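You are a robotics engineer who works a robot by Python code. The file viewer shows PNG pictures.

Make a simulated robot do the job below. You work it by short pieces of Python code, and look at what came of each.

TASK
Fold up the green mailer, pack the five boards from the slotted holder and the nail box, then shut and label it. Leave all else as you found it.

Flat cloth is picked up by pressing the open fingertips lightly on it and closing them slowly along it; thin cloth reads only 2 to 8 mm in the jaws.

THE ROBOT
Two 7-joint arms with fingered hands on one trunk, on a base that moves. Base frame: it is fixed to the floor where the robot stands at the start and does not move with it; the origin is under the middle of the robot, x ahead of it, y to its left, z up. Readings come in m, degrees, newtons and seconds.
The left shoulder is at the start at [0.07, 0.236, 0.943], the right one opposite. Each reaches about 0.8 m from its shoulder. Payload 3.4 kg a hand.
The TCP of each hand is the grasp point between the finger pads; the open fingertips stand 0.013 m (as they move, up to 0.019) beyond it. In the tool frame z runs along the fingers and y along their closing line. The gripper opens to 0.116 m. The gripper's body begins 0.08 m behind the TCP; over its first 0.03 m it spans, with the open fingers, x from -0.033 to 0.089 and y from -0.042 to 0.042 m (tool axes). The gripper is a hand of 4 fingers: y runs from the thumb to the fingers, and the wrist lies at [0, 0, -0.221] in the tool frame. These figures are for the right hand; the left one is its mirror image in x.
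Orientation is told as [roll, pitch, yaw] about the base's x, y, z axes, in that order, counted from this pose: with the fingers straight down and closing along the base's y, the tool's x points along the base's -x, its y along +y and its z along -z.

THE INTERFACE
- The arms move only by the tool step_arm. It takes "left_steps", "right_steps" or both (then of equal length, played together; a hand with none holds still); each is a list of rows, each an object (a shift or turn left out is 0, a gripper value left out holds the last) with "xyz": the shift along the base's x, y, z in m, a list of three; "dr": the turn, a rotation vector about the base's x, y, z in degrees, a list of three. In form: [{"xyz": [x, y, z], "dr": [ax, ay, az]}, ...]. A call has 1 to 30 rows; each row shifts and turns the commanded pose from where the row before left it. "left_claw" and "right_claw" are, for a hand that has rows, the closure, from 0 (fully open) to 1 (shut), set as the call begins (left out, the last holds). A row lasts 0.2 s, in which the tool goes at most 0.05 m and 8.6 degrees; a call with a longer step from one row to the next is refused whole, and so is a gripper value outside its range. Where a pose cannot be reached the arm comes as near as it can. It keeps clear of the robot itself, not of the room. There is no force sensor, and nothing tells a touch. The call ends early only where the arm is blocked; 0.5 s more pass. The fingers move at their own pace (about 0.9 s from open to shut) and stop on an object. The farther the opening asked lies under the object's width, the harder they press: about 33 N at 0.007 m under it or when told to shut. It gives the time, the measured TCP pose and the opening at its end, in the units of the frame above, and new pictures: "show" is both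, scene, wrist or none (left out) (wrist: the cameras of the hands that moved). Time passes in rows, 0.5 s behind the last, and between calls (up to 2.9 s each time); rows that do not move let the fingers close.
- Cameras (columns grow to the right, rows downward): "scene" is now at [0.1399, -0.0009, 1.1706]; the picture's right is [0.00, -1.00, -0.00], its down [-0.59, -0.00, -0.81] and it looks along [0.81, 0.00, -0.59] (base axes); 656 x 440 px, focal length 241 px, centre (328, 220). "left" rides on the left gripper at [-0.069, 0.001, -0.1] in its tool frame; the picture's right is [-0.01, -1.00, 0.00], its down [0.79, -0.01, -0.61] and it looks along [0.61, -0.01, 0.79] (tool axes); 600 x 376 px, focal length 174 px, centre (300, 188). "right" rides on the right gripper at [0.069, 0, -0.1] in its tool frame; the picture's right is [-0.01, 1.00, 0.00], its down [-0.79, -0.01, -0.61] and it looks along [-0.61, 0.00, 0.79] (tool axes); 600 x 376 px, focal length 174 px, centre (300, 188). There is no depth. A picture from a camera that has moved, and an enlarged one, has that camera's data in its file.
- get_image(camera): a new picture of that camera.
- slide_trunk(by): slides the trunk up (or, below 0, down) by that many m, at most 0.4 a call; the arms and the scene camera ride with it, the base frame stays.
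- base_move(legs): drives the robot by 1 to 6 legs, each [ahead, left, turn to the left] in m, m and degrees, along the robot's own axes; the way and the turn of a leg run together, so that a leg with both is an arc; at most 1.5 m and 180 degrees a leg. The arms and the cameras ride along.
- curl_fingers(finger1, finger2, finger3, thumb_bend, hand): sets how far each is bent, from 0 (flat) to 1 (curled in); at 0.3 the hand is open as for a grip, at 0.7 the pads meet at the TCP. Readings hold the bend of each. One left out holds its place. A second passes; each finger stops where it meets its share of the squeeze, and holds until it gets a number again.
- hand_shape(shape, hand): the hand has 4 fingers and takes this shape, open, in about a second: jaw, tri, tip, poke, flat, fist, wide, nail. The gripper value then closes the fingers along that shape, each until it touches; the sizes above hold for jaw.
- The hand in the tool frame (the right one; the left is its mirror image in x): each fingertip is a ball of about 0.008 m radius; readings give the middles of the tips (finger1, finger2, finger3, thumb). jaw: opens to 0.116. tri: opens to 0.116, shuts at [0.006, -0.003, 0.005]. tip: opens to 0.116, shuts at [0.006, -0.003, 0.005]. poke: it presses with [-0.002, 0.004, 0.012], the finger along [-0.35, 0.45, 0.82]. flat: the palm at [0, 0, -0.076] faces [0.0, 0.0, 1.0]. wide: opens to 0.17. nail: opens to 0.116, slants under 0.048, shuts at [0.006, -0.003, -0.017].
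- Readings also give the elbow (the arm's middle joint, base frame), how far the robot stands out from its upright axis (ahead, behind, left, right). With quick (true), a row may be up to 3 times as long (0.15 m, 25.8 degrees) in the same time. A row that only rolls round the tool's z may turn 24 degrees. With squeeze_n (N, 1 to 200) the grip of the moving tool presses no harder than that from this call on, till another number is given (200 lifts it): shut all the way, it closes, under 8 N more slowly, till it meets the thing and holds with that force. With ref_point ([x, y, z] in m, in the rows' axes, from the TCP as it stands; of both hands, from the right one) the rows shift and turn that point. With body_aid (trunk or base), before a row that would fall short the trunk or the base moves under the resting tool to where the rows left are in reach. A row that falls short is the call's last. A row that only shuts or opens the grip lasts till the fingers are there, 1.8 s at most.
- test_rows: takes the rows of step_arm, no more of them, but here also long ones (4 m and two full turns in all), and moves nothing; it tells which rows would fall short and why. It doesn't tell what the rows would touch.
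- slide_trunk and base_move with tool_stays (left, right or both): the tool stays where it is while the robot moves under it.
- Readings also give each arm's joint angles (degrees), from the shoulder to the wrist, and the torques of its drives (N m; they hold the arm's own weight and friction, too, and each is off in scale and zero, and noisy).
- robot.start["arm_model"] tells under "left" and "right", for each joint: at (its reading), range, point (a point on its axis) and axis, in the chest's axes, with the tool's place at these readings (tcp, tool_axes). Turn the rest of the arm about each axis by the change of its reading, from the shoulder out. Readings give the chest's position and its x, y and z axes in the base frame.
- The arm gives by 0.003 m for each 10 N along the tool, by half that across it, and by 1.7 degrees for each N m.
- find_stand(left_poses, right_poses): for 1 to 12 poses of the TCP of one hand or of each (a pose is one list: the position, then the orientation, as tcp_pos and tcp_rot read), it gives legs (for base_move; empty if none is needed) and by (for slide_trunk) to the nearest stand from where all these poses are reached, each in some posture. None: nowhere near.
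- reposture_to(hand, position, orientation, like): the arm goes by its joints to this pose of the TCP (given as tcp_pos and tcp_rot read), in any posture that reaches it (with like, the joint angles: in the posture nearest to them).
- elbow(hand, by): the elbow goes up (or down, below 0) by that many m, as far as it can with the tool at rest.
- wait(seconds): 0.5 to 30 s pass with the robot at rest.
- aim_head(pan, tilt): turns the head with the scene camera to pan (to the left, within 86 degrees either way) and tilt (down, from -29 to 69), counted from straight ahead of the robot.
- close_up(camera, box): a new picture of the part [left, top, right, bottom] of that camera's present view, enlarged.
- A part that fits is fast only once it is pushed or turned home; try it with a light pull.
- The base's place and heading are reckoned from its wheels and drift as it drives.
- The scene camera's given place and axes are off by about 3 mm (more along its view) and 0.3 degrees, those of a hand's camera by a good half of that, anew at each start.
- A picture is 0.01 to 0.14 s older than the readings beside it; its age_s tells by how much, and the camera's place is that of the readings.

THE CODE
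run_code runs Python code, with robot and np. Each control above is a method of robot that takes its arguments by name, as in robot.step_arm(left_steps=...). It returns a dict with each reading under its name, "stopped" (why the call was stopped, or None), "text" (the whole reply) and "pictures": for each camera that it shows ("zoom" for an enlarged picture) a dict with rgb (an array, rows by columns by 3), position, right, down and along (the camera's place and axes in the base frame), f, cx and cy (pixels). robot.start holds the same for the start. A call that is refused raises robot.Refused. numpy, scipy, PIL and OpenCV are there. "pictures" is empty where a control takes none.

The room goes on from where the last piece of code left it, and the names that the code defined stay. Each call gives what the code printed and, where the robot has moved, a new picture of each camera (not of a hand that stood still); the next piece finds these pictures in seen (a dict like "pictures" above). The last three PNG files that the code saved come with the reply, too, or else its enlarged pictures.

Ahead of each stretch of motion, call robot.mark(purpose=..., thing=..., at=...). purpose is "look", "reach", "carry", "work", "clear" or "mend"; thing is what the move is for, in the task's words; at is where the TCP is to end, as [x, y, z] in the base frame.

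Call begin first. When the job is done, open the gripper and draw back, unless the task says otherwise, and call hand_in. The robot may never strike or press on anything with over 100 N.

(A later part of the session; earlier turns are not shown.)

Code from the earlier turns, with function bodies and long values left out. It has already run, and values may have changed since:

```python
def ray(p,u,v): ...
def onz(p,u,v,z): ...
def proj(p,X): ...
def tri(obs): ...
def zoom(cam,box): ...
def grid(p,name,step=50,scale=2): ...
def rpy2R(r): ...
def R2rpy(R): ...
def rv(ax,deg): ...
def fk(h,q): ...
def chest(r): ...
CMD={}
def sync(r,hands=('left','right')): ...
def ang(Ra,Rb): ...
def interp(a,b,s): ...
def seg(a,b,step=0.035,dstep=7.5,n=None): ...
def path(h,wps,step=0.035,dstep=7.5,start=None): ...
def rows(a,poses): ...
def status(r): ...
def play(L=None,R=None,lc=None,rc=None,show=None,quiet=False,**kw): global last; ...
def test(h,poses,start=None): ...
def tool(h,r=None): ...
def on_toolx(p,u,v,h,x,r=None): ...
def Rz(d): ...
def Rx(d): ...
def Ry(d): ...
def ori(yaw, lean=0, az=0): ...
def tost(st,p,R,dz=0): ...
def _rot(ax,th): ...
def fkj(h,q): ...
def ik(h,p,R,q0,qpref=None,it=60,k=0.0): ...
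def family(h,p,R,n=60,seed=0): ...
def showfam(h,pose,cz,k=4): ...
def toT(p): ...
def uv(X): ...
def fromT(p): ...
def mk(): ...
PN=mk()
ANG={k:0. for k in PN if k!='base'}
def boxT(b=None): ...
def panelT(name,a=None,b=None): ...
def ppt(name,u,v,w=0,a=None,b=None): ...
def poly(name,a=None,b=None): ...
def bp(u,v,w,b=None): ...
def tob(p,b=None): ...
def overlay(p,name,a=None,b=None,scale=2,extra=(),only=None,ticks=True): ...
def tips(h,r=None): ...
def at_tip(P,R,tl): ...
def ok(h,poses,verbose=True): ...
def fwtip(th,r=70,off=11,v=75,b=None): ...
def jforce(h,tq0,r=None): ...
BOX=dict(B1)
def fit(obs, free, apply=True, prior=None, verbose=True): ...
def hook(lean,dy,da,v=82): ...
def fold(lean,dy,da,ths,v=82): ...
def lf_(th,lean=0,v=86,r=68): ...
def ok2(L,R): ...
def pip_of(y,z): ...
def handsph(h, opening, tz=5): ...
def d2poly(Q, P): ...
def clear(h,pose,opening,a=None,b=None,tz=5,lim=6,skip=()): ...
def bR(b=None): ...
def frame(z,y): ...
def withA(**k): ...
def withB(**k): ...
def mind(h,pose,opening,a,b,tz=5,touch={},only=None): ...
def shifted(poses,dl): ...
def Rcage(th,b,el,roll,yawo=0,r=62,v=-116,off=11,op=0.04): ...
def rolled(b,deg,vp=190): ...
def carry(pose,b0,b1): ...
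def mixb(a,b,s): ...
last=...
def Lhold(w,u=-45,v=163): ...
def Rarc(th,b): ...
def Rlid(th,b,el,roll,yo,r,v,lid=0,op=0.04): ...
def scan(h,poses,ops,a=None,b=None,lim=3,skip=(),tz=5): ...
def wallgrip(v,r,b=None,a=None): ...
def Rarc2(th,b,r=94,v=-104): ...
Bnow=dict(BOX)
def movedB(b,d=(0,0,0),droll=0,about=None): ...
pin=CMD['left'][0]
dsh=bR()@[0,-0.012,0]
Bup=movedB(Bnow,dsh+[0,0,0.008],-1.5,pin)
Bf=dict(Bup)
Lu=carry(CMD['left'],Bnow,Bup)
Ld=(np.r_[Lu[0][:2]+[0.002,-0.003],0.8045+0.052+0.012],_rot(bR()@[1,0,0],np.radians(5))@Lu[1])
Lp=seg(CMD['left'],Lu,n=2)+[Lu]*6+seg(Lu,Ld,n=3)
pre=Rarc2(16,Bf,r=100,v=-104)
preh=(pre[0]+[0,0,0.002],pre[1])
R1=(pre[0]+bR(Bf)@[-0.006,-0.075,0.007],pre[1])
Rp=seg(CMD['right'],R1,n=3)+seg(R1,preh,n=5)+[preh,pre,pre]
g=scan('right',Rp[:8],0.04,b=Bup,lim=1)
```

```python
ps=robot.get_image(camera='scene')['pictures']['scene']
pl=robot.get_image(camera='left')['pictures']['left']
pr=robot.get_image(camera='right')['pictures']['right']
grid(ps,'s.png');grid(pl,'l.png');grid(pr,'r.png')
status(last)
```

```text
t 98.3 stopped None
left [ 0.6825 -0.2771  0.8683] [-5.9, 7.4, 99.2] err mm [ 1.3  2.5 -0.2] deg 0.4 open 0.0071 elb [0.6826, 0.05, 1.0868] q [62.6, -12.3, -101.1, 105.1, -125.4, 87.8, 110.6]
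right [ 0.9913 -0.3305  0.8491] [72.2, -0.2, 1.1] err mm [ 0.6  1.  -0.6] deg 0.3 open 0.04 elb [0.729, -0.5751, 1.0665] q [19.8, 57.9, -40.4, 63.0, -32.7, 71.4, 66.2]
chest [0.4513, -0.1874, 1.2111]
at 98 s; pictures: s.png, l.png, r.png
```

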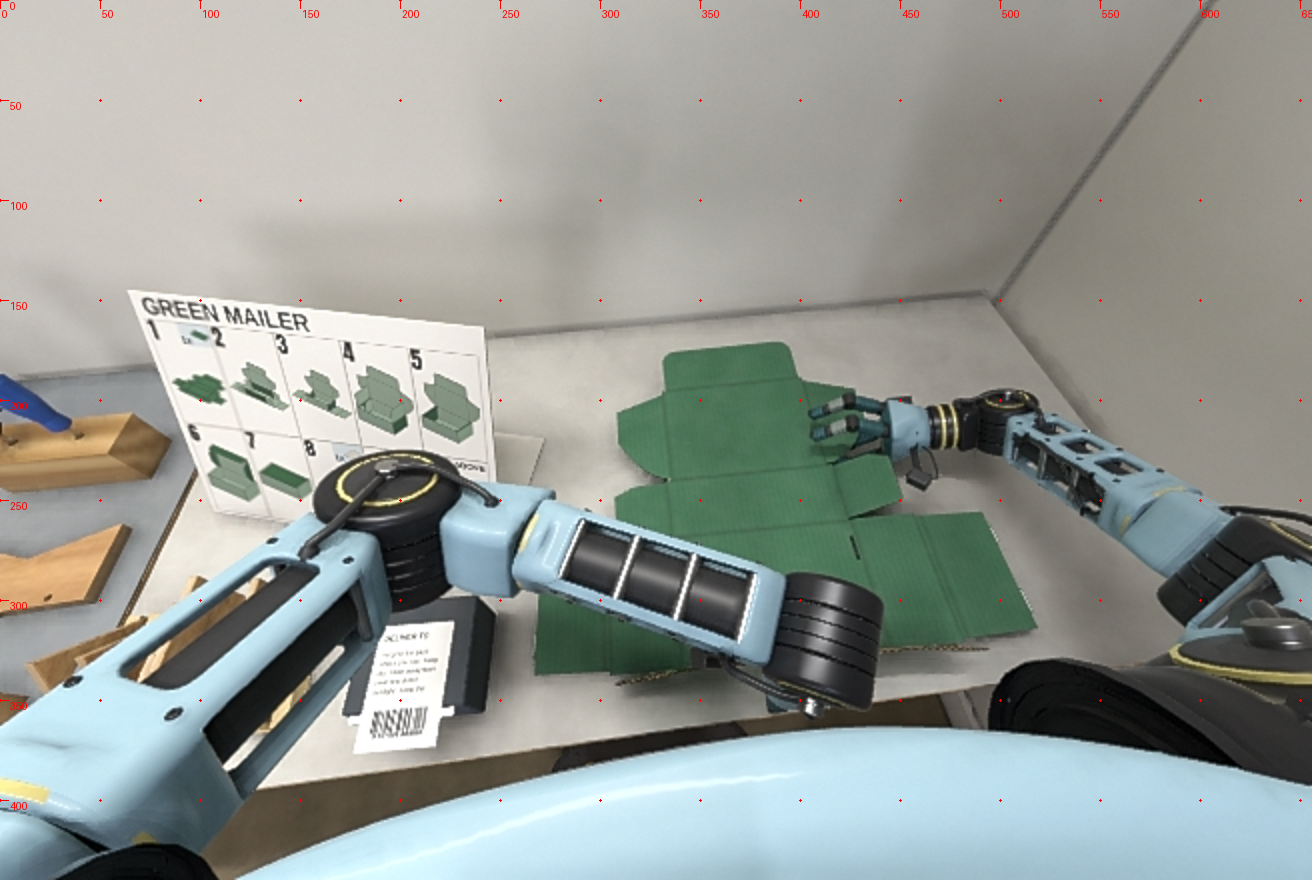

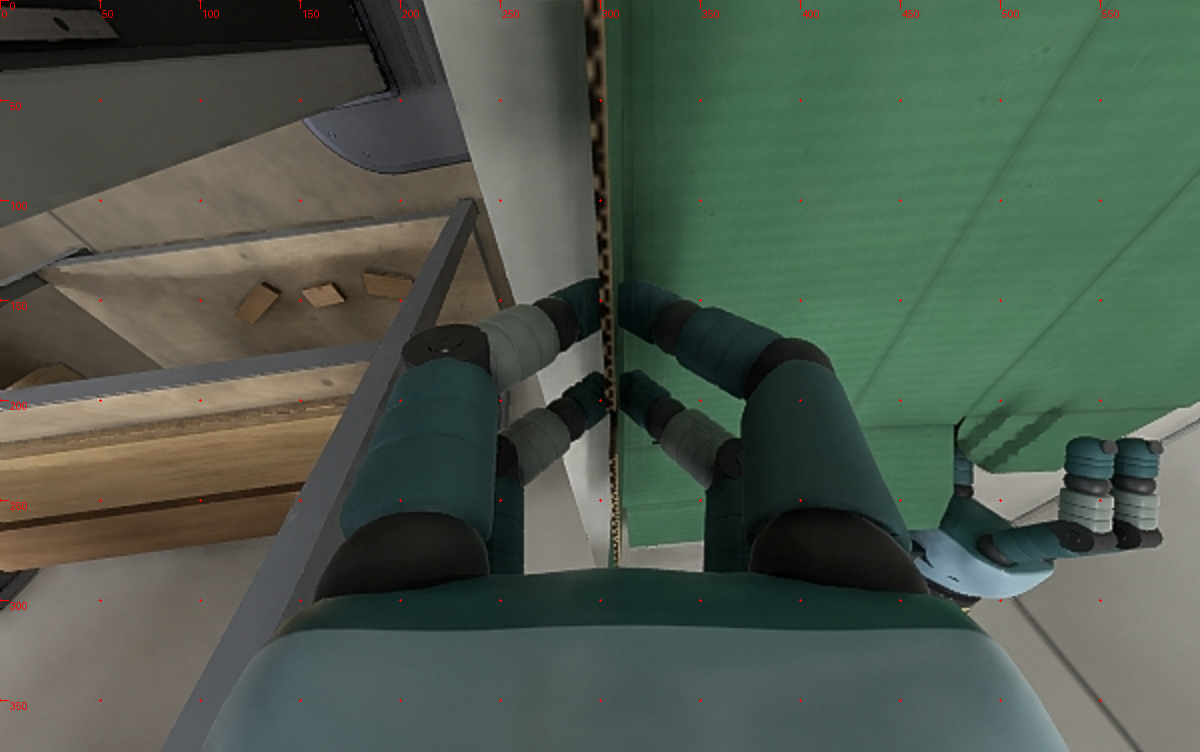

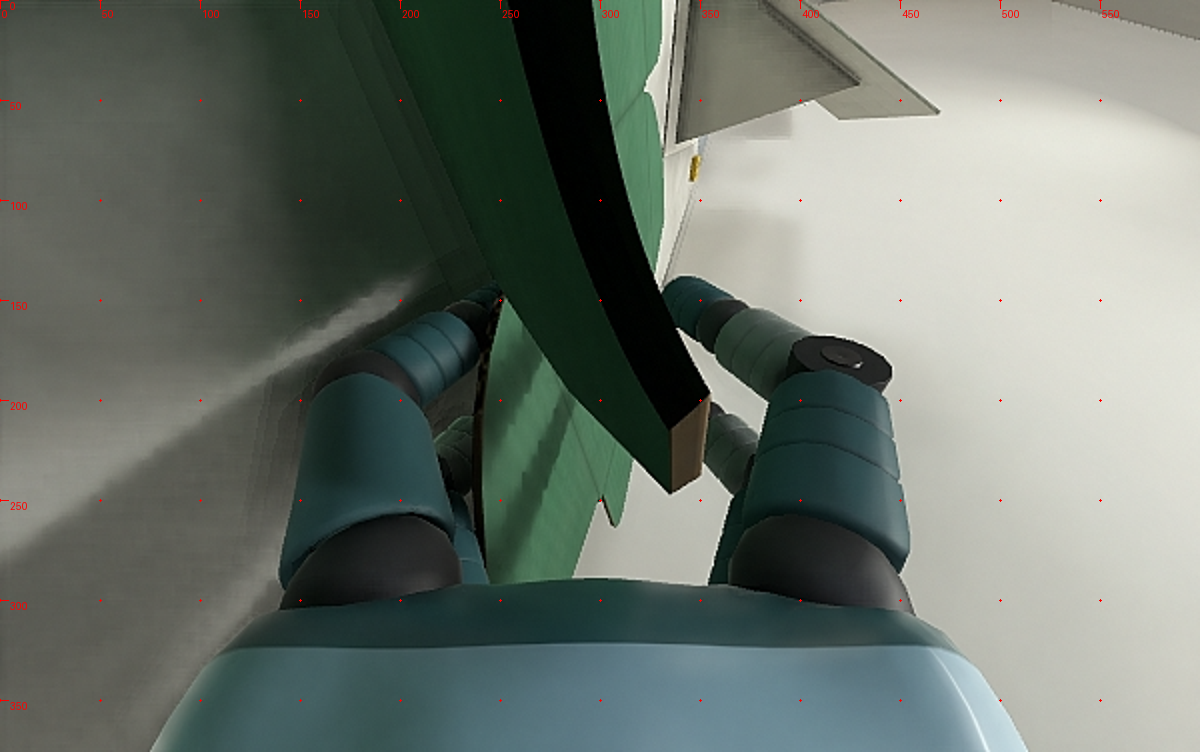

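```python
Y=Bf['yaw']
A0=withA(fw=84,bw=16,lid=0,owL=0,owR=0,flR=0,feL=-7,feR=-5.5)
Rv=ori(Y+90)
def Lpress(u,v,z,b,R=None):
    p=bp(u,v,0,b); p[2]=z; return (p,Rv if R is None else R)
p0=CMD['left'][0]
wp=[(p0+[0,0,0.012],None,0.012),(p0+[0.008,0.002,0.05],interp(CMD['left'],(p0,Rv),0.5)[1],0.025),
    Lpress(-40,-10,0.922,Bf)+(0.03,),Lpress(-6,-20,0.895,Bf)+(0.03,),Lpress(-6,-20,0.838,Bf)+(0.03,),Lpress(-6,-20,0.807,Bf)+(0.008,)]
L=path('left',wp)
print(len(L),ok('left',L))
Bt=rolled(Bf,-4.5)
scan('left',L,[0.03,0.06,0.085],withA(fw=82),Bt,lim=4)
print('flat')
scan('left',L[-5:],0.085,A0,Bf,lim=6)
for th in (80,90,95,100):
    print(th,clear('left',L[-1],0.085,withA(fw=84,bw=th,lid=0),Bf,lim=15,skip=('base',)))
Rr_=[Rarc2(th,Bf,r=np.interp(th,[16,50],[100,96])) for th in np.arange(20,96,5)]
print(ok('right',Rr_))
for th,ps_ in zip(np.arange(20,96,5),Rr_):
    print(th,clear('right',ps_,0.04,withA(fw=84,bw=th,lid=0,owR=0,flR=0),Bf,lim=3))
```

```text
left left hand would fall short: row 7, 8, 9, 12, 13 (row 7: the arm would meet the robot's body; short by 0.023 m and 0.0 degrees; the last pose is in reach with the trunk moved by -0.15 m; with body_aid the robot looks for a place from which the rows are in reach
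13 False
  left 8 base:f2tip+2,f3tip+2
  left 9 base:f1tip-2,f2tip-5,f2mid+2,f3tip-5,f3mid+2,thtip-2
  left 10 base:f1tip-8,f1mid-3,f2tip-6,f2mid-6,f3tip-6,f3mid-6,thtip-8,thmid-3
  left 11 base:f1tip-1,f1mid-8,f2tip+2,f2mid-7,f3tip+2,f3mid-7,thtip-1,thmid-8 table:f1tip+1
  left 12 base:f1mid-9,f2mid-7,f3mid-7,thmid-9 table:f1tip-6
flat
  left 2 base:f1tip+5,f2tip+5,f3tip+5,thtip+5
  left 3 base:f1tip-3,f1mid+4,f2tip-3,f2mid+4,f3tip-3,f3mid+4,thtip-3,thmid+4 table:f1tip+1
  left 4 base:f1tip-8,f1mid-3,f2tip-8,f2mid-3,f3tip-8,f3mid-3,thtip-8,thmid-3 table:f1tip-6
80 fw:f1prox+15,f2prox+15 table:f1tip-6
90 fw:f1prox+15,f2prox+15 table:f1tip-6
95 fw:f1prox+15,f2prox+15 lid:wrist+11 tuck:wrist+11 table:f1tip-6
100 fw:f1prox+15,f2prox+15 bw:f3mid+13,f3prox+12,thmid+13,thprox+12 lid:wrist-9 tuck:wrist-9 table:f1tip-6
True
20 lid:thtip+0,thmid+0 flR:f3prox-3,thtip+2,thmid+0
25 lid:thtip+0,thmid+0 flR:f3prox+0,thtip+2,thmid+0
30 lid:thtip+0,thmid+1 flR:f3prox+0,thtip+2,thmid+0
35 lid:thtip+0,thmid+1 flR:f3prox+0,thtip+2,thmid+1
40 lid:thtip+0,thmid+1 flR:f3prox+0,thtip+2,thmid+1
45 lid:thtip+0,thmid+1 flR:f3prox-1,thtip+2,thmid+1
50 lid:thtip+0,thmid+1 flR:f3prox-1,thtip+2,thmid+1
55 lid:thtip+0,thmid+1 flR:f3prox-1,thtip+2,thmid+1
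60 lid:thtip+0,thmid+1 flR:f3prox-1,thtip+2,thmid+1,body+3
65 lid:thtip+0,thmid+1 flR:f3prox-1,thtip+2,thmid+1,body+2
70 lid:thtip+0,thmid+2 flR:f3prox+0,thtip+2,thmid+1,body+1
75 lid:thtip+0,thmid+2 flR:f3prox+0,thtip+2,thmid+2,body+0
80 lid:thtip+0,thmid+2 flR:f3prox+1,thtip+2,thmid+2,body+0
85 lid:thtip+0,thmid+3 flR:thtip+2,thmid+2,body-1
90 lid:thtip+0,thmid+3 flR:thtip+2,thmid+3,body-1
95 lid:thtip+0 flR:thtip+2,thmid+3,body-1
at 98 s; pictures: scene
```

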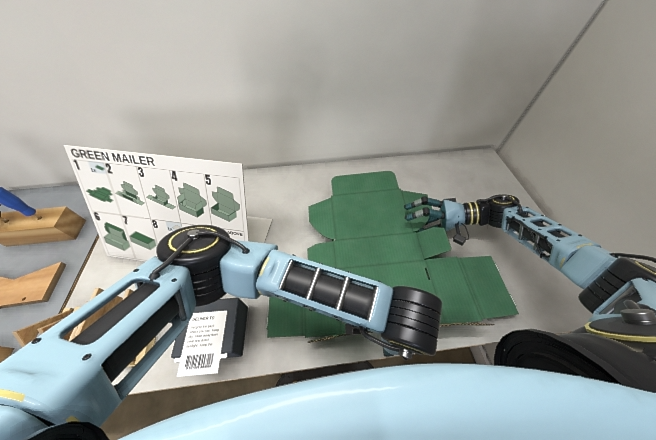

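```python
for v in (-10,0,10,20,30):
  for u in (-8,):
    wp=[(p0+[0,0,0.012],None,0.012),(p0+[0.008,0.002,0.05],interp(CMD['left'],(p0,Rv),0.5)[1],0.025),
    Lpress(-40,v+5,0.918,Bf)+(0.03,),Lpress(u,v,0.895,Bf)+(0.03,),Lpress(u,v,0.838,Bf)+(0.03,),Lpress(u,v,0.807,Bf)+(0.008,)]
    L=path('left',wp); print(v,u,ok('left',L))
print(tob(p0,Bf))
print(robot.start['arm_model']['left'])
```

```text
left left hand would fall short: row 9, 11, 12, 13 (row 9: the arm would meet the robot's body; short by 0.018 m and 0.0 degrees; the last pose is in reach with the trunk moved by -0.05 m; with body_aid the robot looks for a place from which the rows are in reach)
-10 -8 False
0 -8 True
10 -8 True
20 -8 True
30 -8 True
[-92.8  12.7  64. ]
{'at': [117.62, 20.26, -75.11, 84.16, -64.34, 115.16, -16.79], 'range': [[-66.0, 170.0], [-23.0, 147.0], [-147.0, 147.0], [2.0, 144.0], [-164.0, 164.0], [-115.0, 115.0], [-172.0, 172.0]], 'point': [[0.068, 0.1702, 0.0001], [0.068, 0.2371, 0.0], [0.1361, 0.2655, 0.0358], [0.3001, 0.306, 0.1303], [0.3486, 0.2344, 0.1831], [0.4023, 0.0556, 0.2711], [0.4025, 0.0556, 0.2161]], 'axis': [[0.0, -1.0, 0.0011], [-0.4655, 0.0009, 0.8851], [-0.8303, -0.3468, -0.4363], [0.5286, -0.2419, -0.8137], [-0.2602, 0.8662, -0.4266], [0.9572, 0.2893, 0.0036], [-0.0039, 0.0004, 1.0]], 'slides': [False, False, False, False, False, False, False], 'tcp': [0.4031, 0.0555, 0.0497], 'tool_axes': [[-1.0, -0.0005, -0.0039], [-0.0005, 1.0, -0.0004], [0.0039, -0.0004, -1.0]]}
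at 98 s; pictures: scene
```

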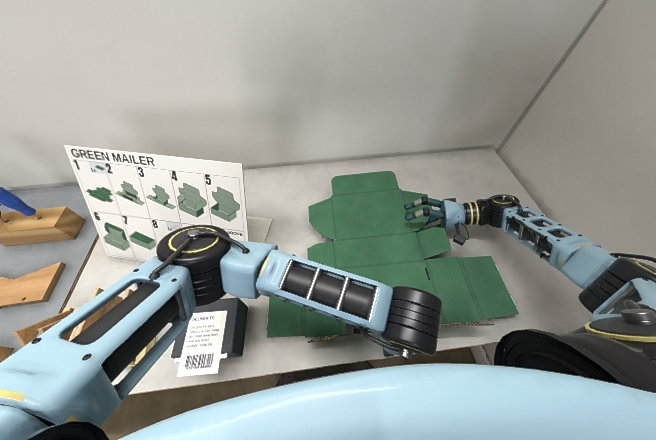

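```python
v=4;u=-6
wp=[(p0+[0,0,0.006],None,0.012),(p0+[0.006,0.002,0.048],interp(CMD['left'],(p0,Rv),0.5)[1],0.022),
    Lpress(-45,v+4,0.920,Bf)+(0.03,),Lpress(u,v,0.895,Bf)+(0.03,),Lpress(u,v,0.840,Bf)+(0.03,),Lpress(u,v,0.807,Bf)+(0.009,)]
L=path('left',wp)
scan('left',L[:8],[0.03,0.06,0.09],withA(fw=82),Bt,lim=4)
if ok('left',L):
    robot.mark(purpose='reach',thing='green mailer (base, to hold it down)',at=[float(x) for x in L[-1][0]])
    tq0=last['left_joint torques']
    play(L=L,lc=1-0.09/0.116)
    print(jforce('left',tq0))
```

```text
t 101.5 stopped None
left [ 0.7676 -0.2691  0.8157] [0.1, 0.1, 102.1] err mm [-0.3  0.6  8.7] deg 0.2 open 0.0882 elb [0.678, 0.0212, 1.0825] q [60.5, -18.2, -99.2, 74.5, -117.2, 83.3, 90.5]
right [ 0.9915 -0.3317  0.8489] [72.2, -0.3, 1.1] err mm [ 0.8 -0.2 -0.8] deg 0.4 open 0.0406 elb [0.7302, -0.5717, 1.0657] q [19.8, 57.7, -40.4, 62.5, -32.7, 71.6, 65.9]
chest [0.4493, -0.1863, 1.2108]
[  2.273   -4.0779 -23.4396]
at 101 s; pictures: scene, left
```

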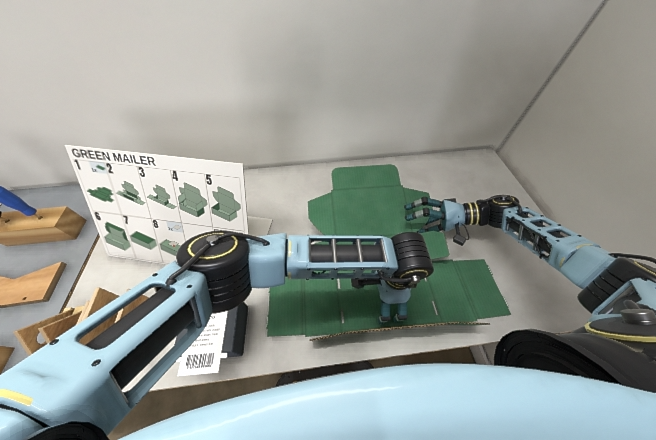

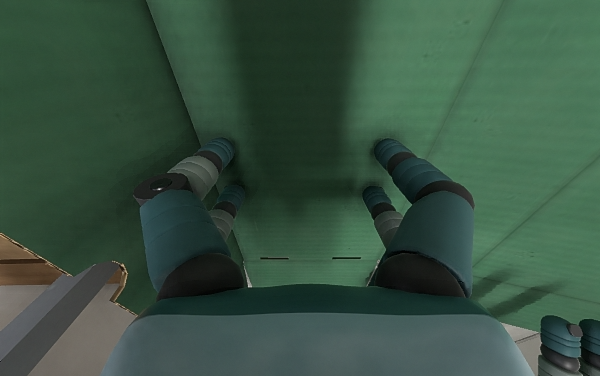

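```python
BOX.update(Bf); ANG.update(A0)
z1=zoom('scene',[260,150,530,350])
overlay(z1,'o.png'); grid(z1,'g.png',step=1000)
```

```text
at 101 s; pictures: o.png, g.png
```

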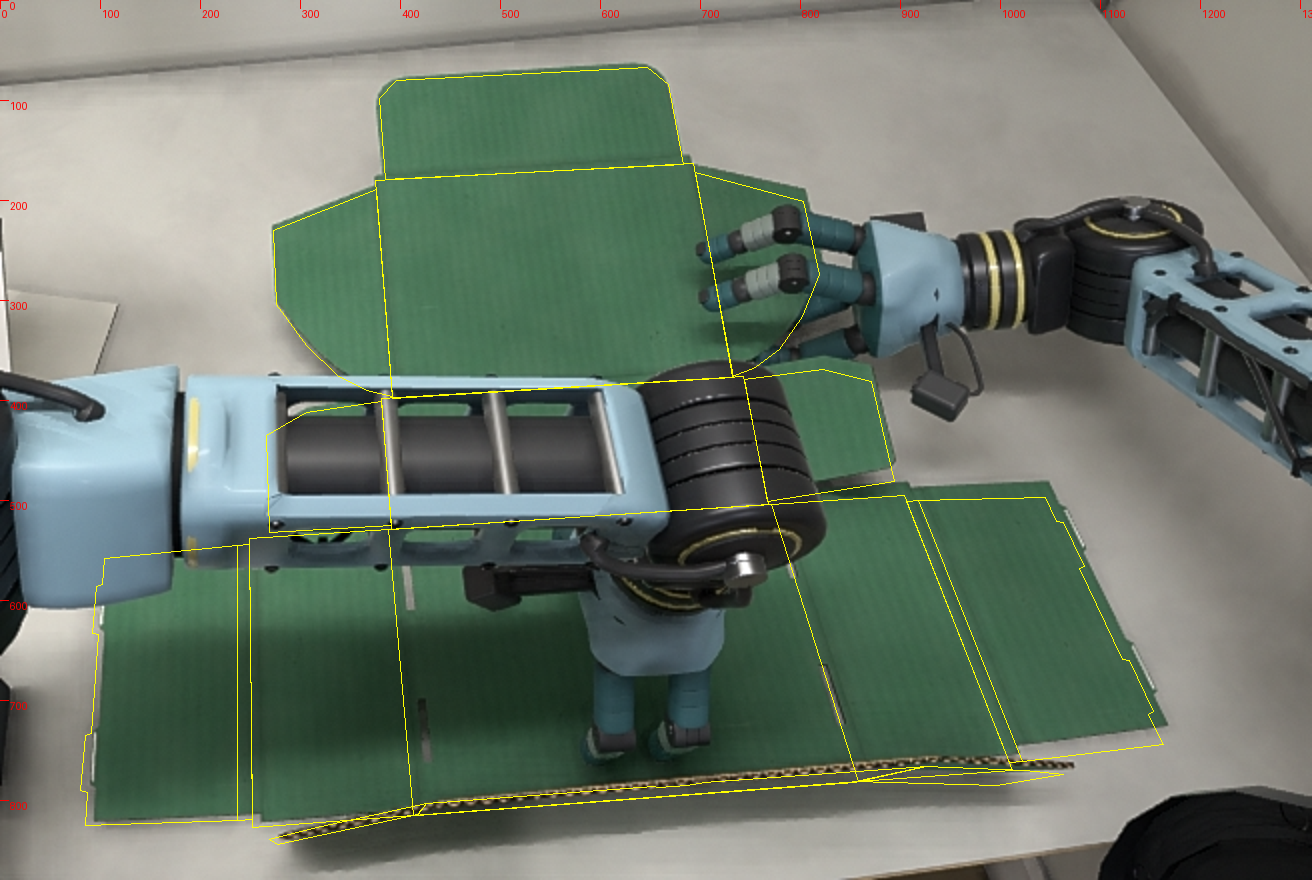

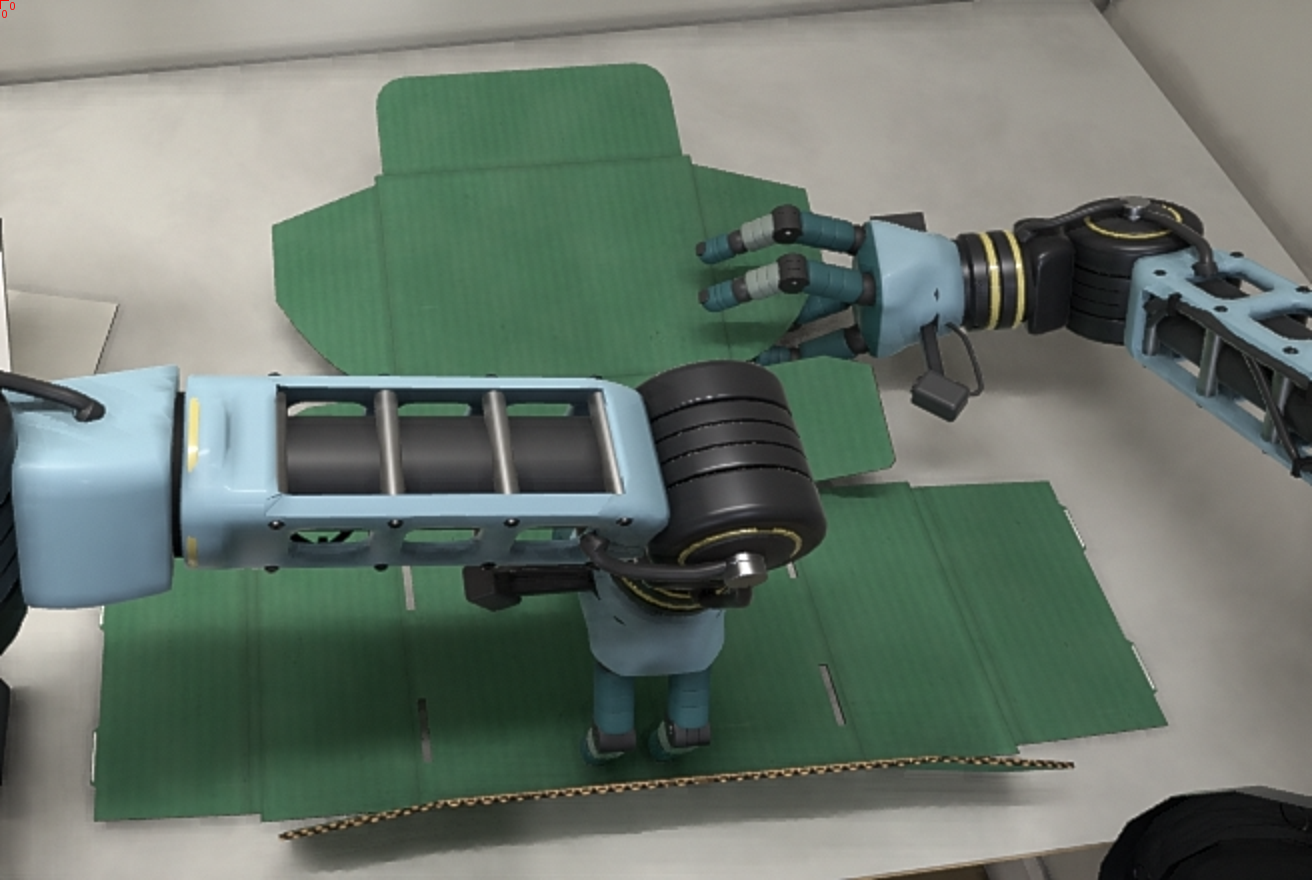

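```python
obs=[(z1,'iwL',-73,290.5,95,821),(z1,'iwR',-73,-290.5,1167,724),(z1,'iwR',73,-290.5,1050,482),(z1,'flL',282,181,272,226),(z1,'flR',282,-181,806,189),(z1,'lid',315,110,376,177),(z1,'lid',315,-110,690,156),(z1,'owL',-80,203.5,262,821),(z1,'owR',80,-203.5,909,482),(z1,'owR',-80,-203.5,1017,754)]
fit(obs,['x','y','yaw','bw','lid','flR'])
overlay(z1,'o.png')
Bf=dict(BOX)
print(tob(tips('right')[3]))
R_,t_=panelT('lid'); print((tips('right')-t_)@R_*1000)
```

```text
{'x': 0.7812, 'y': -0.276, 'yaw': 13.1, 'bw': 20.5, 'lid': -7.0, 'flR': 4.4} res mm [1.1 1.3 2.9 2.  0.4 0.3 1.2 1.  2.1 0.8]
[ 172.9 -102.1   14.3]
[[ 190.3796  -84.5829   35.9716]
 [ 226.9657  -93.0067   26.5374]
 [ 211.0281 -109.4966  -24.6629]
 [ 174.3411 -102.1217  -17.8131]]
at 101 s; pictures: o.png
```

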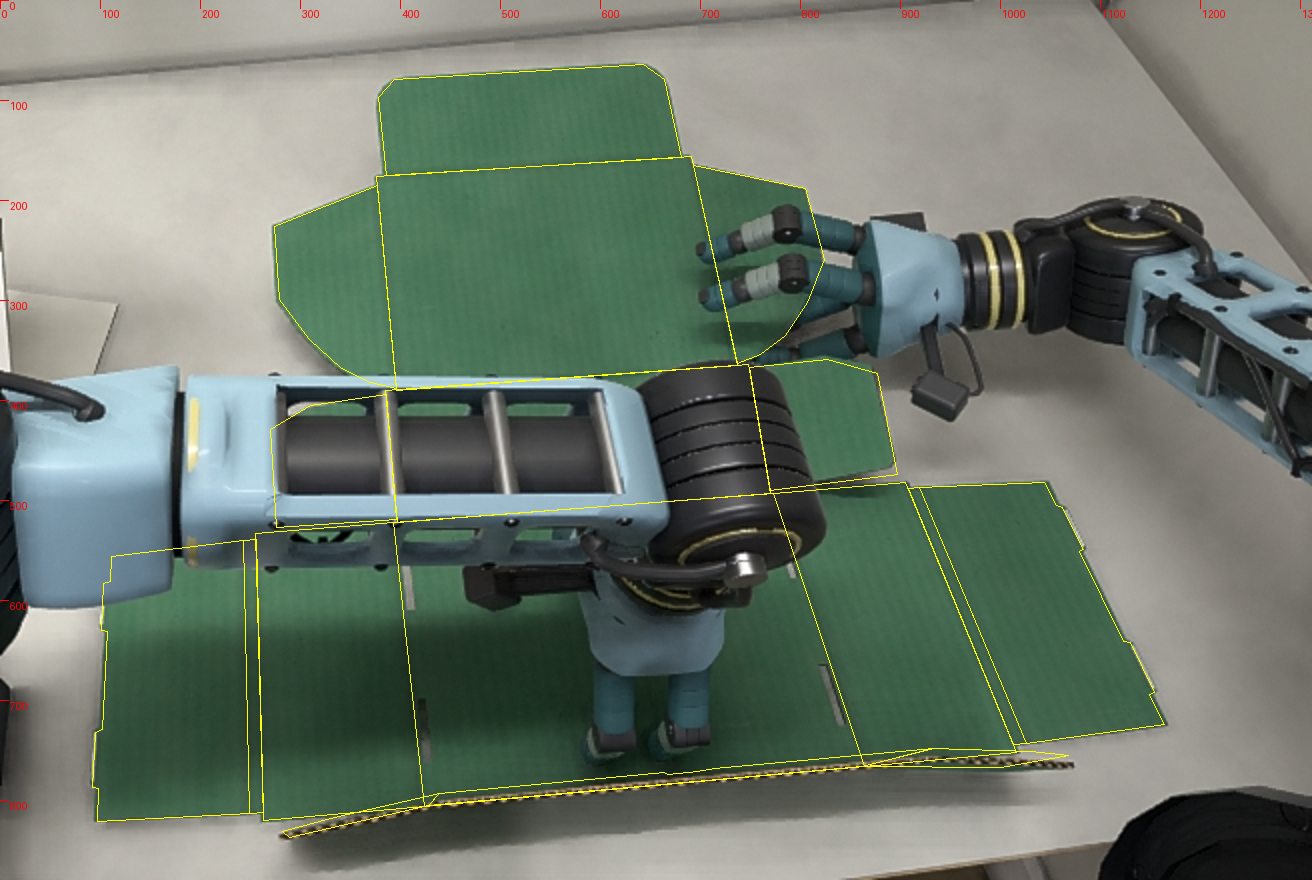

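```python
ths=np.linspace(20,94,16)
Rr_=[Rarc2(th,Bf,r=94,v=-103) for th in ths]
print(np.round((Rr_[0][0]-CMD['right'][0])*1000,1),ang(Rr_[0][1],CMD['right'][1]))
print(clear('left',tool('left'),0.09,withA(fw=84,bw=96,lid=0),Bf,lim=20,skip=('base',)))
if ok('right',Rr_):
    robot.mark(purpose='work',thing='green mailer (back wall)',at=[float(x) for x in Rr_[-1][0]])
    tqr=last['right_joint torques']
    play(R=Rr_)
    print(jforce('right',tqr), toT(last['right_elbow']))
    z1=zoom('scene',[260,150,530,350])
    overlay(z1,'o.png',withA(bw=94,lid=0))
```

```text
[-0.3 -2.   5.4] 3.0740693761421927
fw:f1tip+8,f1mid+9,f1prox+10,f2tip+8,f2mid+8,f2prox+9 lid:wrist+12 tuck:wrist+12 table:thtip+2
t 105.2 stopped None
left [ 0.7674 -0.2693  0.8159] [0.0, 0.0, 102.1] err mm [-0.5  0.4  8.9] deg 0.2 open 0.0897 elb [0.6782, 0.0174, 1.0814] q [60.5, -18.4, -99.3, 74.3, -117.2, 83.5, 90.5]
right [ 0.8663 -0.365   0.9245] [61.2, -77.0, 44.8] err mm [1.5 1.1 0.8] deg 0.3 open 0.0404 elb [0.67, -0.6267, 1.1031] q [-12.9, 69.8, -15.2, 83.7, -24.2, 86.1, -17.6]
chest [0.4486, -0.1869, 1.2116]
[ -5.7346 -10.3389  -3.642 ] [ 0.4795 -0.7821  1.1031]
at 105 s; pictures: scene, right, o.png
```

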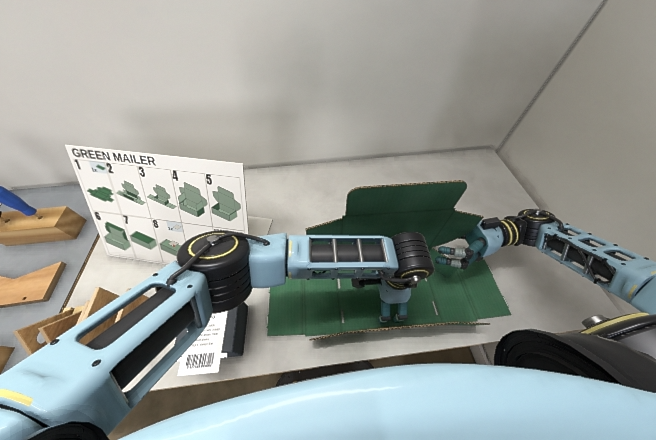

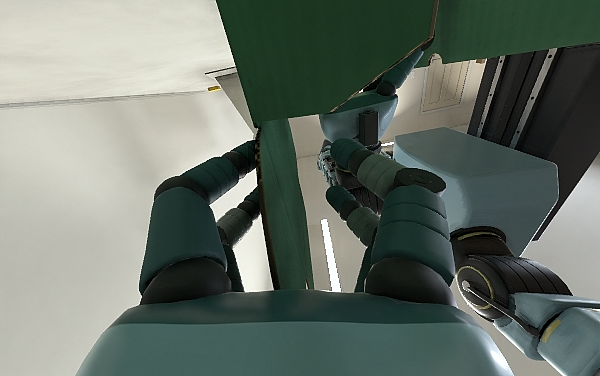

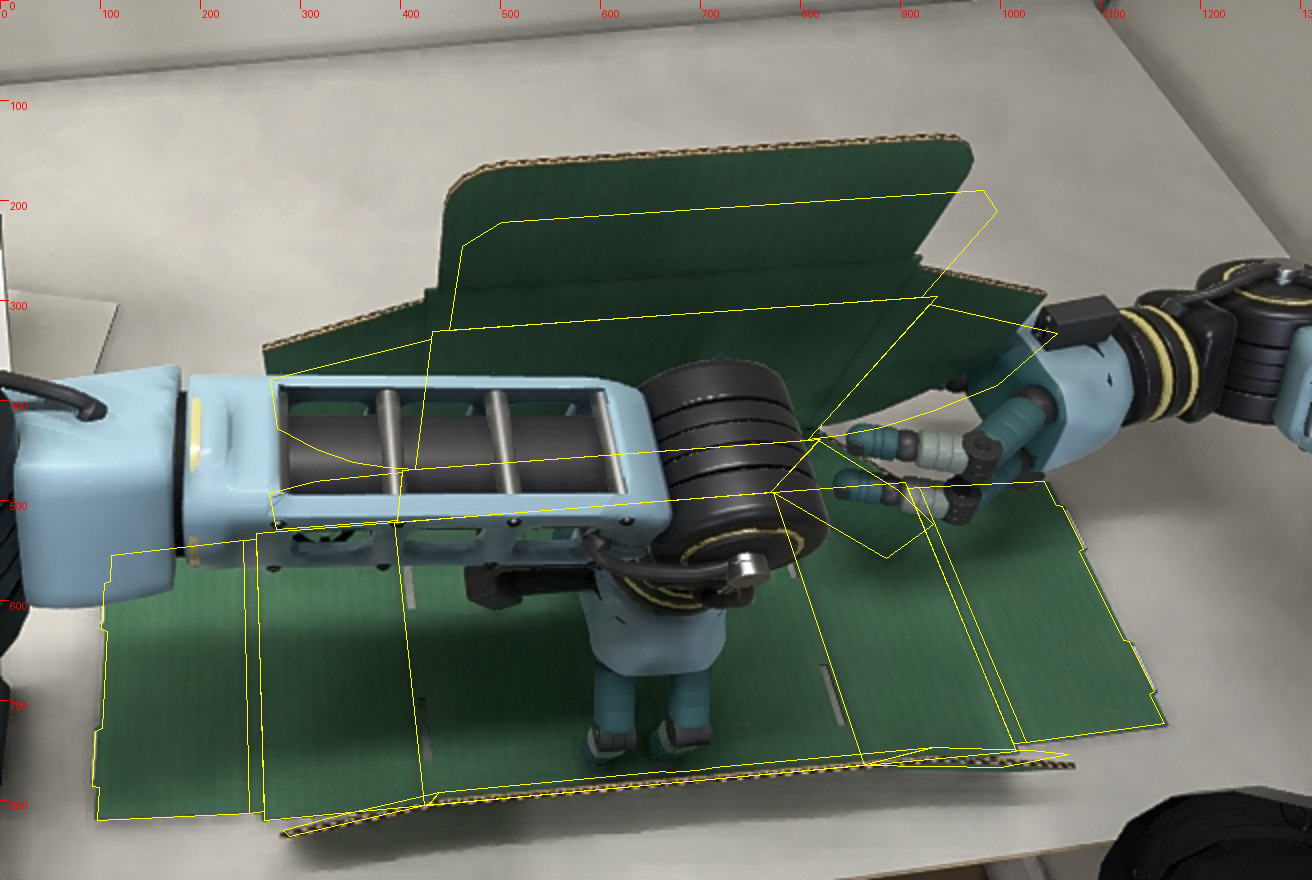

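```python
ANG.update(bw=90,lid=0)
pl=robot.get_image(camera='left')['pictures']['left']; pr=seen['right']
obs=[(z1,'flL',282,181,263,348),(z1,'flR',282,-181,1046,293),(z1,'lid',315,110,425,290),(z1,'lid',315,-110,921,256),(z1,'lid',162,-110,810,428),(z1,'tuck',392,0,715,150)]
fit(obs[:5],['bw','lid','flR','flL'])
overlay(z1,'o.png'); overlay(pl,'l.png'); overlay(pr,'r.png')
R_,t_=panelT('lid'); print((tips('right')-t_)@R_*1000)
```

```text
{'bw': 89.2, 'lid': -0.7, 'flR': 2.2, 'flL': 1.6} res mm [2.8 3.2 0.9 0.8 3.1]
[[ 185.0985 -104.3973   51.4552]
 [ 222.8356  -99.8903   44.0994]
 [ 212.8269  -97.4732  -11.0492]
 [ 176.826  -103.3439   -4.6607]]
at 105 s; pictures: o.png, l.png, r.png
```

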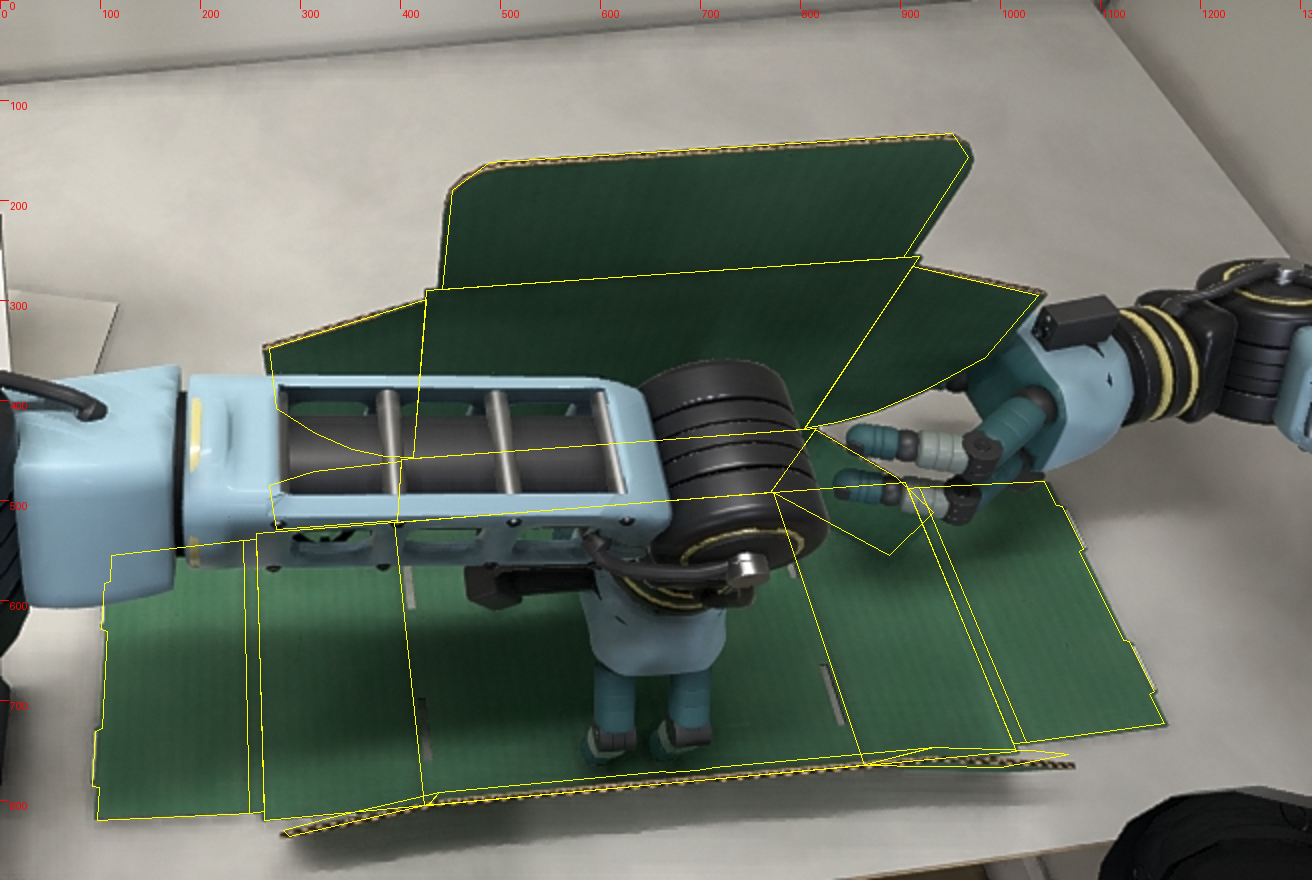

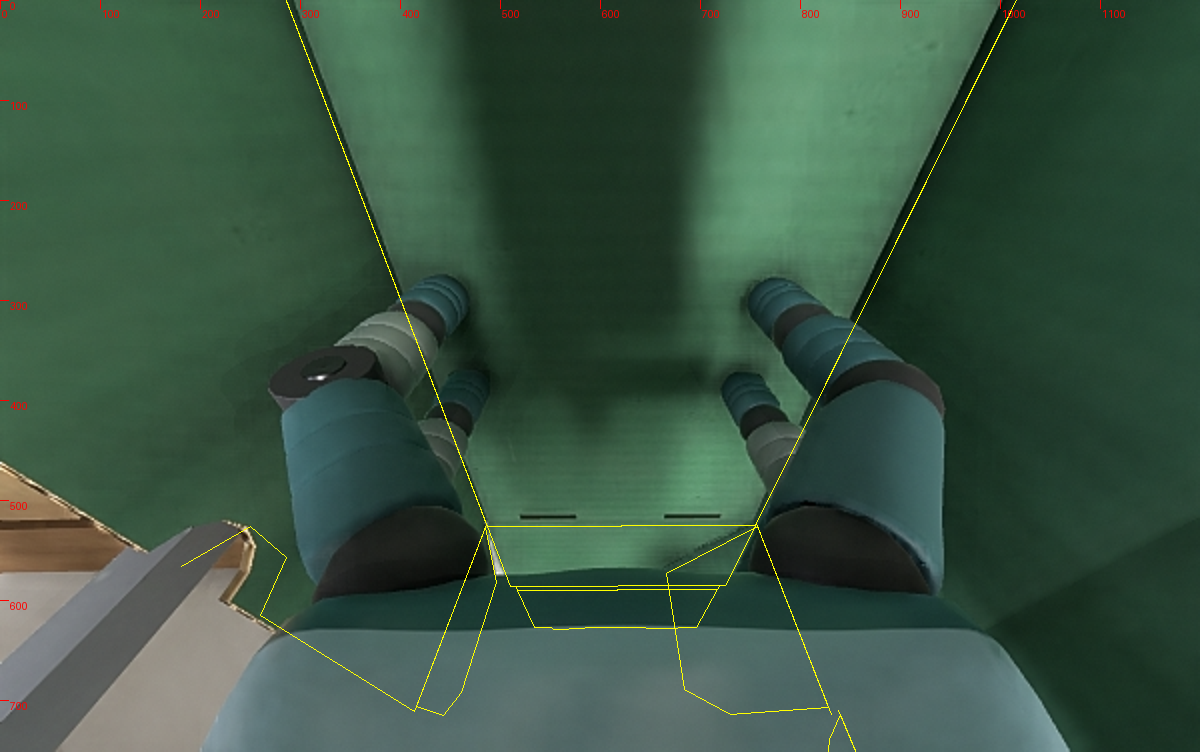

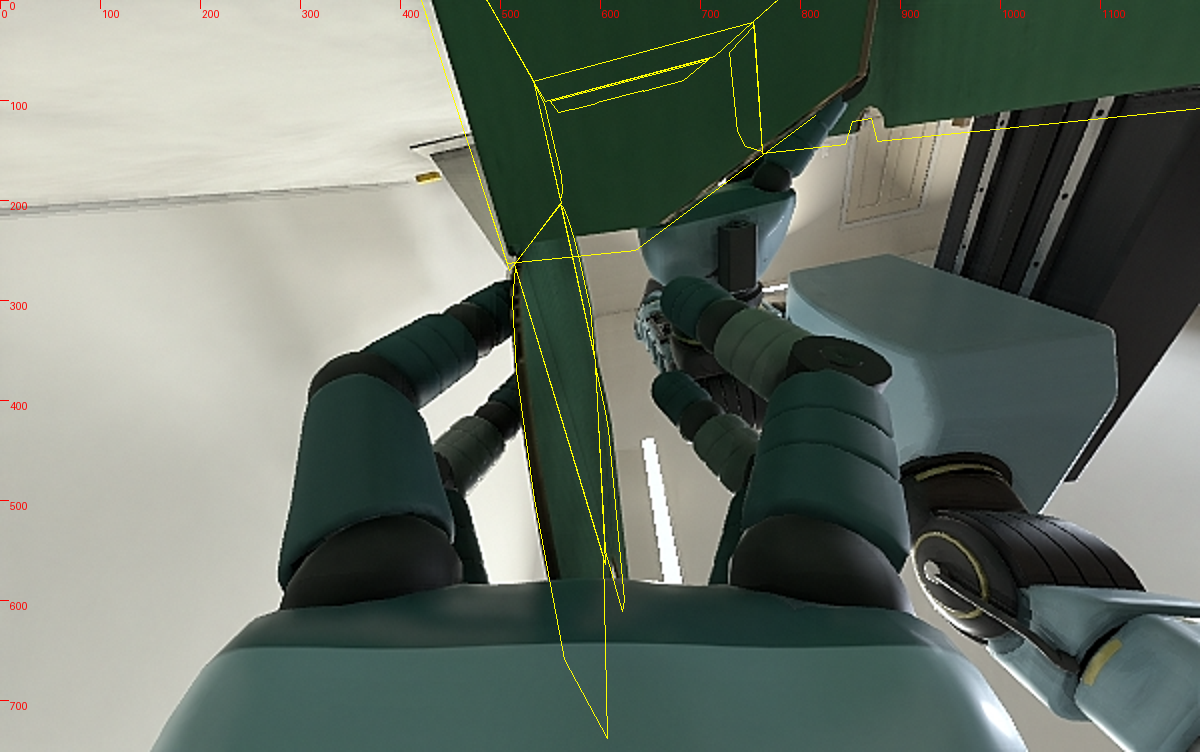

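```python
ANG.update(fw=84,lid=0,flR=0,flL=0)
def earmax(pose,op,th,b):
    S,N=handsph('right',op); W=pose[0]+S[:,:3]@pose[1].T; N=np.array(N)
    m=np.array([n.startswith(('f1','f2')) for n in N])
    for e in np.arange(-15,60,1.):
        R,t=panelT('beR',withA(bw=th,beR=e),b); d=(d2poly((W[m]-t)@R,np.array(PN['beR'][2])/1000)-S[m,3])*1000
        if d.min()<0: return e-1,N[m][d.argmin()]
    return 60,''
def Rc2(th,b,el=17,lag=8,yo=-12,r=62,v=-113,op=0.016,off=11):
    return Rcage(th,b,el,th-lag,yo,r,v,off,op)
for yo in (-12,12):
  for th in (90,142):
    ps_=Rc2(th,Bf,yo=yo); print(yo,th,earmax(ps_,0.016,th,Bf),np.round(tob(ps_[0]-ps_[1][:,2]*0.221,Bf)))
```

```text
-12 90 (np.float64(56.0), np.str_('f1prox')) [  33. -316.  147.]
-12 142 (np.float64(41.0), np.str_('f1mid')) [ -31. -319.  115.]
12 90 (np.float64(33.0), np.str_('f1mid')) [ 123. -321.  149.]
12 142 (np.float64(-1.0), np.str_('f1prox')) [  59. -328.  116.]
at 105 s; pictures: none, as the robot has not moved
```

```python
def Rpin(th,b,el=20,yo=6,r=79,v=-118,lag=0,off=-1.5):
    Rw,tw=panelT('bw',withA(bw=th),b)   # panel axes: x=r, y=v, z=normal (inside)
    e,y_=np.radians(el),np.radians(yo); l=np.radians(lag)
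    z=np.array([-np.sin(e),np.cos(e)*np.cos(y_),np.cos(e)*np.sin(y_)])
    R=Rw@frame(z,[np.sin(l),0,np.cos(l)])
    return at_tip(ppt('bw',80+r,v,off,withA(bw=th),b),R,[0,0,0.005])
for el,yo,r,v in ((20,6,79,-117),(20,6,82,-118),(22,8,82,-119)):
    print(el,yo,r,v)
    for th in (90,110,130,142):
        P=Rpin(th,Bf,el,yo,r,v); a=withA(bw=th,beR=0)
        print(' ',th,clear('right',P,0.003,a,Bf,lim=10))
    R_,t_=panelT('bw',a,Bf)
    print(np.round((P[0]+np.array([[0.019,0,0.005],[-0.019,0,0.005]])@P[1].T-t_)@R_*1000))
P=[Rpin(th,Bf,20,6,81,-117) for th in np.linspace(90,143,9)]
print(ok('right',P))
c,C=chest(last); q=np.array(last['right_joint angles'])
for p,R in P:
    q,e,pts=ik('right',C.T@(p-c),C.T@R,q); print(np.round(q),round(e,4),np.round(toT(c+C@pts[3]),3))
```

```text
20 6 79 -117
  90 bw:f1tip+3,f1mid+9,f2tip+9,f3tip+9,thtip+2,thmid+8 lid:f2tip+0,f2mid+5,f3tip+0,f3mid+5 beR:f1tip+0,f1mid+3,thtip+0,thmid+4 flR:f2tip+0,f2mid+3,f3tip+0,f3mid+4
  110 bw:f1tip+3,f1mid+9,f2tip+9,f3tip+9,thtip+2,thmid+8 lid:f2tip+0,f2mid+5,f3tip+0,f3mid+5 beR:f1tip+0,f1mid+3,thtip+0,thmid+4 flR:f2tip+0,f2mid+3,f3tip+0,f3mid+4
  130 bw:f1tip+3,f1mid+9,f2tip+9,f3tip+9,thtip+2,thmid+8 lid:f2tip+0,f2mid+5,f3tip+0,f3mid+5 beR:f1tip+0,f1mid+3,thtip+0,thmid+4 flR:f2tip+0,f2mid+3,f3tip+0,f3mid+4
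  142 bw:f1tip+3,f1mid+9,f2tip+9,f3tip+9,thtip+2,thmid+8 lid:f2tip+0,f2mid+5,f3tip+0,f3mid+5 beR:f1tip+0,f1mid+3,thtip+0,thmid+4 owR:f1prox+10 flR:f2tip+0,f2mid+3,f3tip+0,f3mid+4
[[ 141. -124.   -2.]
 [ 177. -110.   -1.]]
20 6 82 -118
  90 bw:f1tip+4,thtip+2,thmid+9 lid:f2tip+0,f2mid+6,f3tip+0,f3mid+6 beR:f1tip+0,f1mid+3,thtip+0,thmid+4 flR:f2tip+0,f2mid+3,f3tip+0,f3mid+4
  110 bw:f1tip+4,thtip+2,thmid+9 lid:f2tip+0,f2mid+6,f3tip+0,f3mid+6 beR:f1tip+0,f1mid+3,thtip+0,thmid+4 flR:f2tip+0,f2mid+3,f3tip+0,f3mid+4
  130 bw:f1tip+4,thtip+2,thmid+9 lid:f2tip+0,f2mid+6,f3tip+0,f3mid+6 beR:f1tip+0,f1mid+3,thtip+0,thmid+4 flR:f2tip+0,f2mid+3,f3tip+0,f3mid+4
  142 bw:f1tip+4,thtip+2,thmid+9 lid:f2tip+0,f2mid+6,f3tip+0,f3mid+6 beR:f1tip+0,f1mid+3,thtip+0,thmid+4 flR:f2tip+0,f2mid+3,f3tip+0,f3mid+4
[[ 144. -125.   -2.]
 [ 180. -111.   -1.]]
22 8 82 -119
  90 bw:f1tip+5,thtip+3 lid:f2tip+0,f2mid+6,f3tip+0,f3mid+6 beR:f1tip+0,f1mid+3,thtip+0,thmid+5 flR:f2tip+0,f2mid+3,f2prox+8,f3tip+0,f3mid+5,body+8
  110 bw:f1tip+5,thtip+3 lid:f2tip+0,f2mid+6,f3tip+0,f3mid+6 beR:f1tip+0,f1mid+3,thtip+0,thmid+5 flR:f2tip+0,f2mid+3,f2prox+8,f3tip+0,f3mid+5,body+8
  130 bw:f1tip+5,thtip+3 lid:f2tip+0,f2mid+6,f3tip+0,f3mid+6 beR:f1tip+0,f1mid+3,thtip+0,thmid+5 flR:f2tip+0,f2mid+3,f2prox+8,f3tip+0,f3mid+5,body+8
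  142 bw:f1tip+5,thtip+3 lid:f2tip+0,f2mid+6,f3tip+0,f3mid+6 beR:f1tip+0,f1mid+3,thtip+0,thmid+5 flR:f2tip+0,f2mid+3,f2prox+8,f3tip+0,f3mid+5,body+8
[[ 144. -126.   -2.]
 [ 180. -112.   -2.]]
True
[ -2.  67. -20.  79. -40.  85. -22.] 0.0 [ 0.498 -0.778  1.097]
[-10.  71. -15.  83. -36.  81. -30.] 0.0 [ 0.485 -0.785  1.111]
[-20.  73. -10.  87. -33.  76. -40.] 0.0 [ 0.475 -0.791  1.125]
[-30.  75.  -4.  90. -29.  72. -49.] 0.0 [ 0.465 -0.795  1.136]
[-40.  75.   3.  93. -27.  69. -58.] 0.0 [ 0.455 -0.796  1.141]
[-46.  72.   9.  94. -28.  68. -65.] 0.0 [ 0.439 -0.794  1.137]
[-49.  68.  12.  95. -29.  68. -72.] 0.0 [ 0.423 -0.789  1.128]
[-50.  64.  13.  95. -31.  68. -79.] 0.0 [ 0.408 -0.783  1.117]
[-49.  60.  13.  95. -32.  68. -86.] 0.0 [ 0.395 -0.775  1.106]
at 105 s; pictures: scene
```

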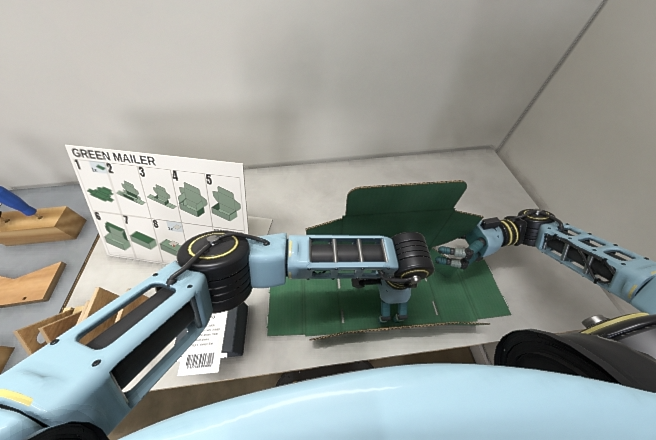

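```python
PIN=dict(el=20,yo=7,r=80,v=-115)
Pp=Rpin(90,Bf,**PIN)
print(clear('right',Pp,0.003,withA(bw=90,beR=0),Bf,lim=10))
Rr_=path('right',[(Pp[0],Pp[1],0.008)],dstep=4)
def wall_on(pose,op,b):
    S,N=handsph('right',op); N=np.array(N); m=np.array([n.startswith(('th','f3')) for n in N]); W=pose[0]+S[m,:3]@pose[1].T
    for th in np.arange(110,40,-0.5):
        d=[]
        for k in ('bw','lid','flR'):
            R,t=panelT(k,withA(bw=th),b); d.append(((d2poly((W-t)@R,np.array(PN[k][2])/1000)-S[m,3])*1000).min())
        if min(d)<0: return th+0.5
for i,p_ in enumerate(Rr_):
    th=wall_on(p_,0.048,Bf); print(i,th,clear('right',p_,0.048,withA(bw=th,beR=40),Bf,lim=5))
print(ok('right',Rr_))
```

```text
bw:f1tip+2,f1mid+8,f3tip+9,thtip+1,thmid+7 lid:f2tip+0,f2mid+4,f3tip+0,f3mid+5 beR:f1tip+0,f1mid+3,thtip+0,thmid+5 flR:f2tip+0,f2mid+3,f2prox+9,f3tip+0,f3mid+5,body+9
0 89.5 bw:thtip+3 lid:thtip+1,thmid+4 flR:f3prox+1,thtip+2,thmid+3,body+1
1 87.0 bw:thtip+1,thmid+4 lid:f3tip+4,thtip+1,thmid+5 flR:f3prox+1,thtip+2,thmid+4,body+1
2 84.5 bw:thtip+2 lid:f3tip+3,thtip+3 flR:f3prox+0,thtip+3,body+2
3 82.0 bw:thtip+4 lid:f3tip+1,f3mid+4 flR:f3tip+4,f3mid+4,f3prox+0,body+3
4 80.0 lid:f3tip+1,f3mid+4 flR:f3tip+3,f3mid+4,f3prox+0,body+4
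5 78.0 lid:f3tip+1,f3mid+4 beR:f1mid+2,f1prox+2 flR:f3tip+3,f3mid+4,f3prox+0
True
at 105 s; pictures: scene
```

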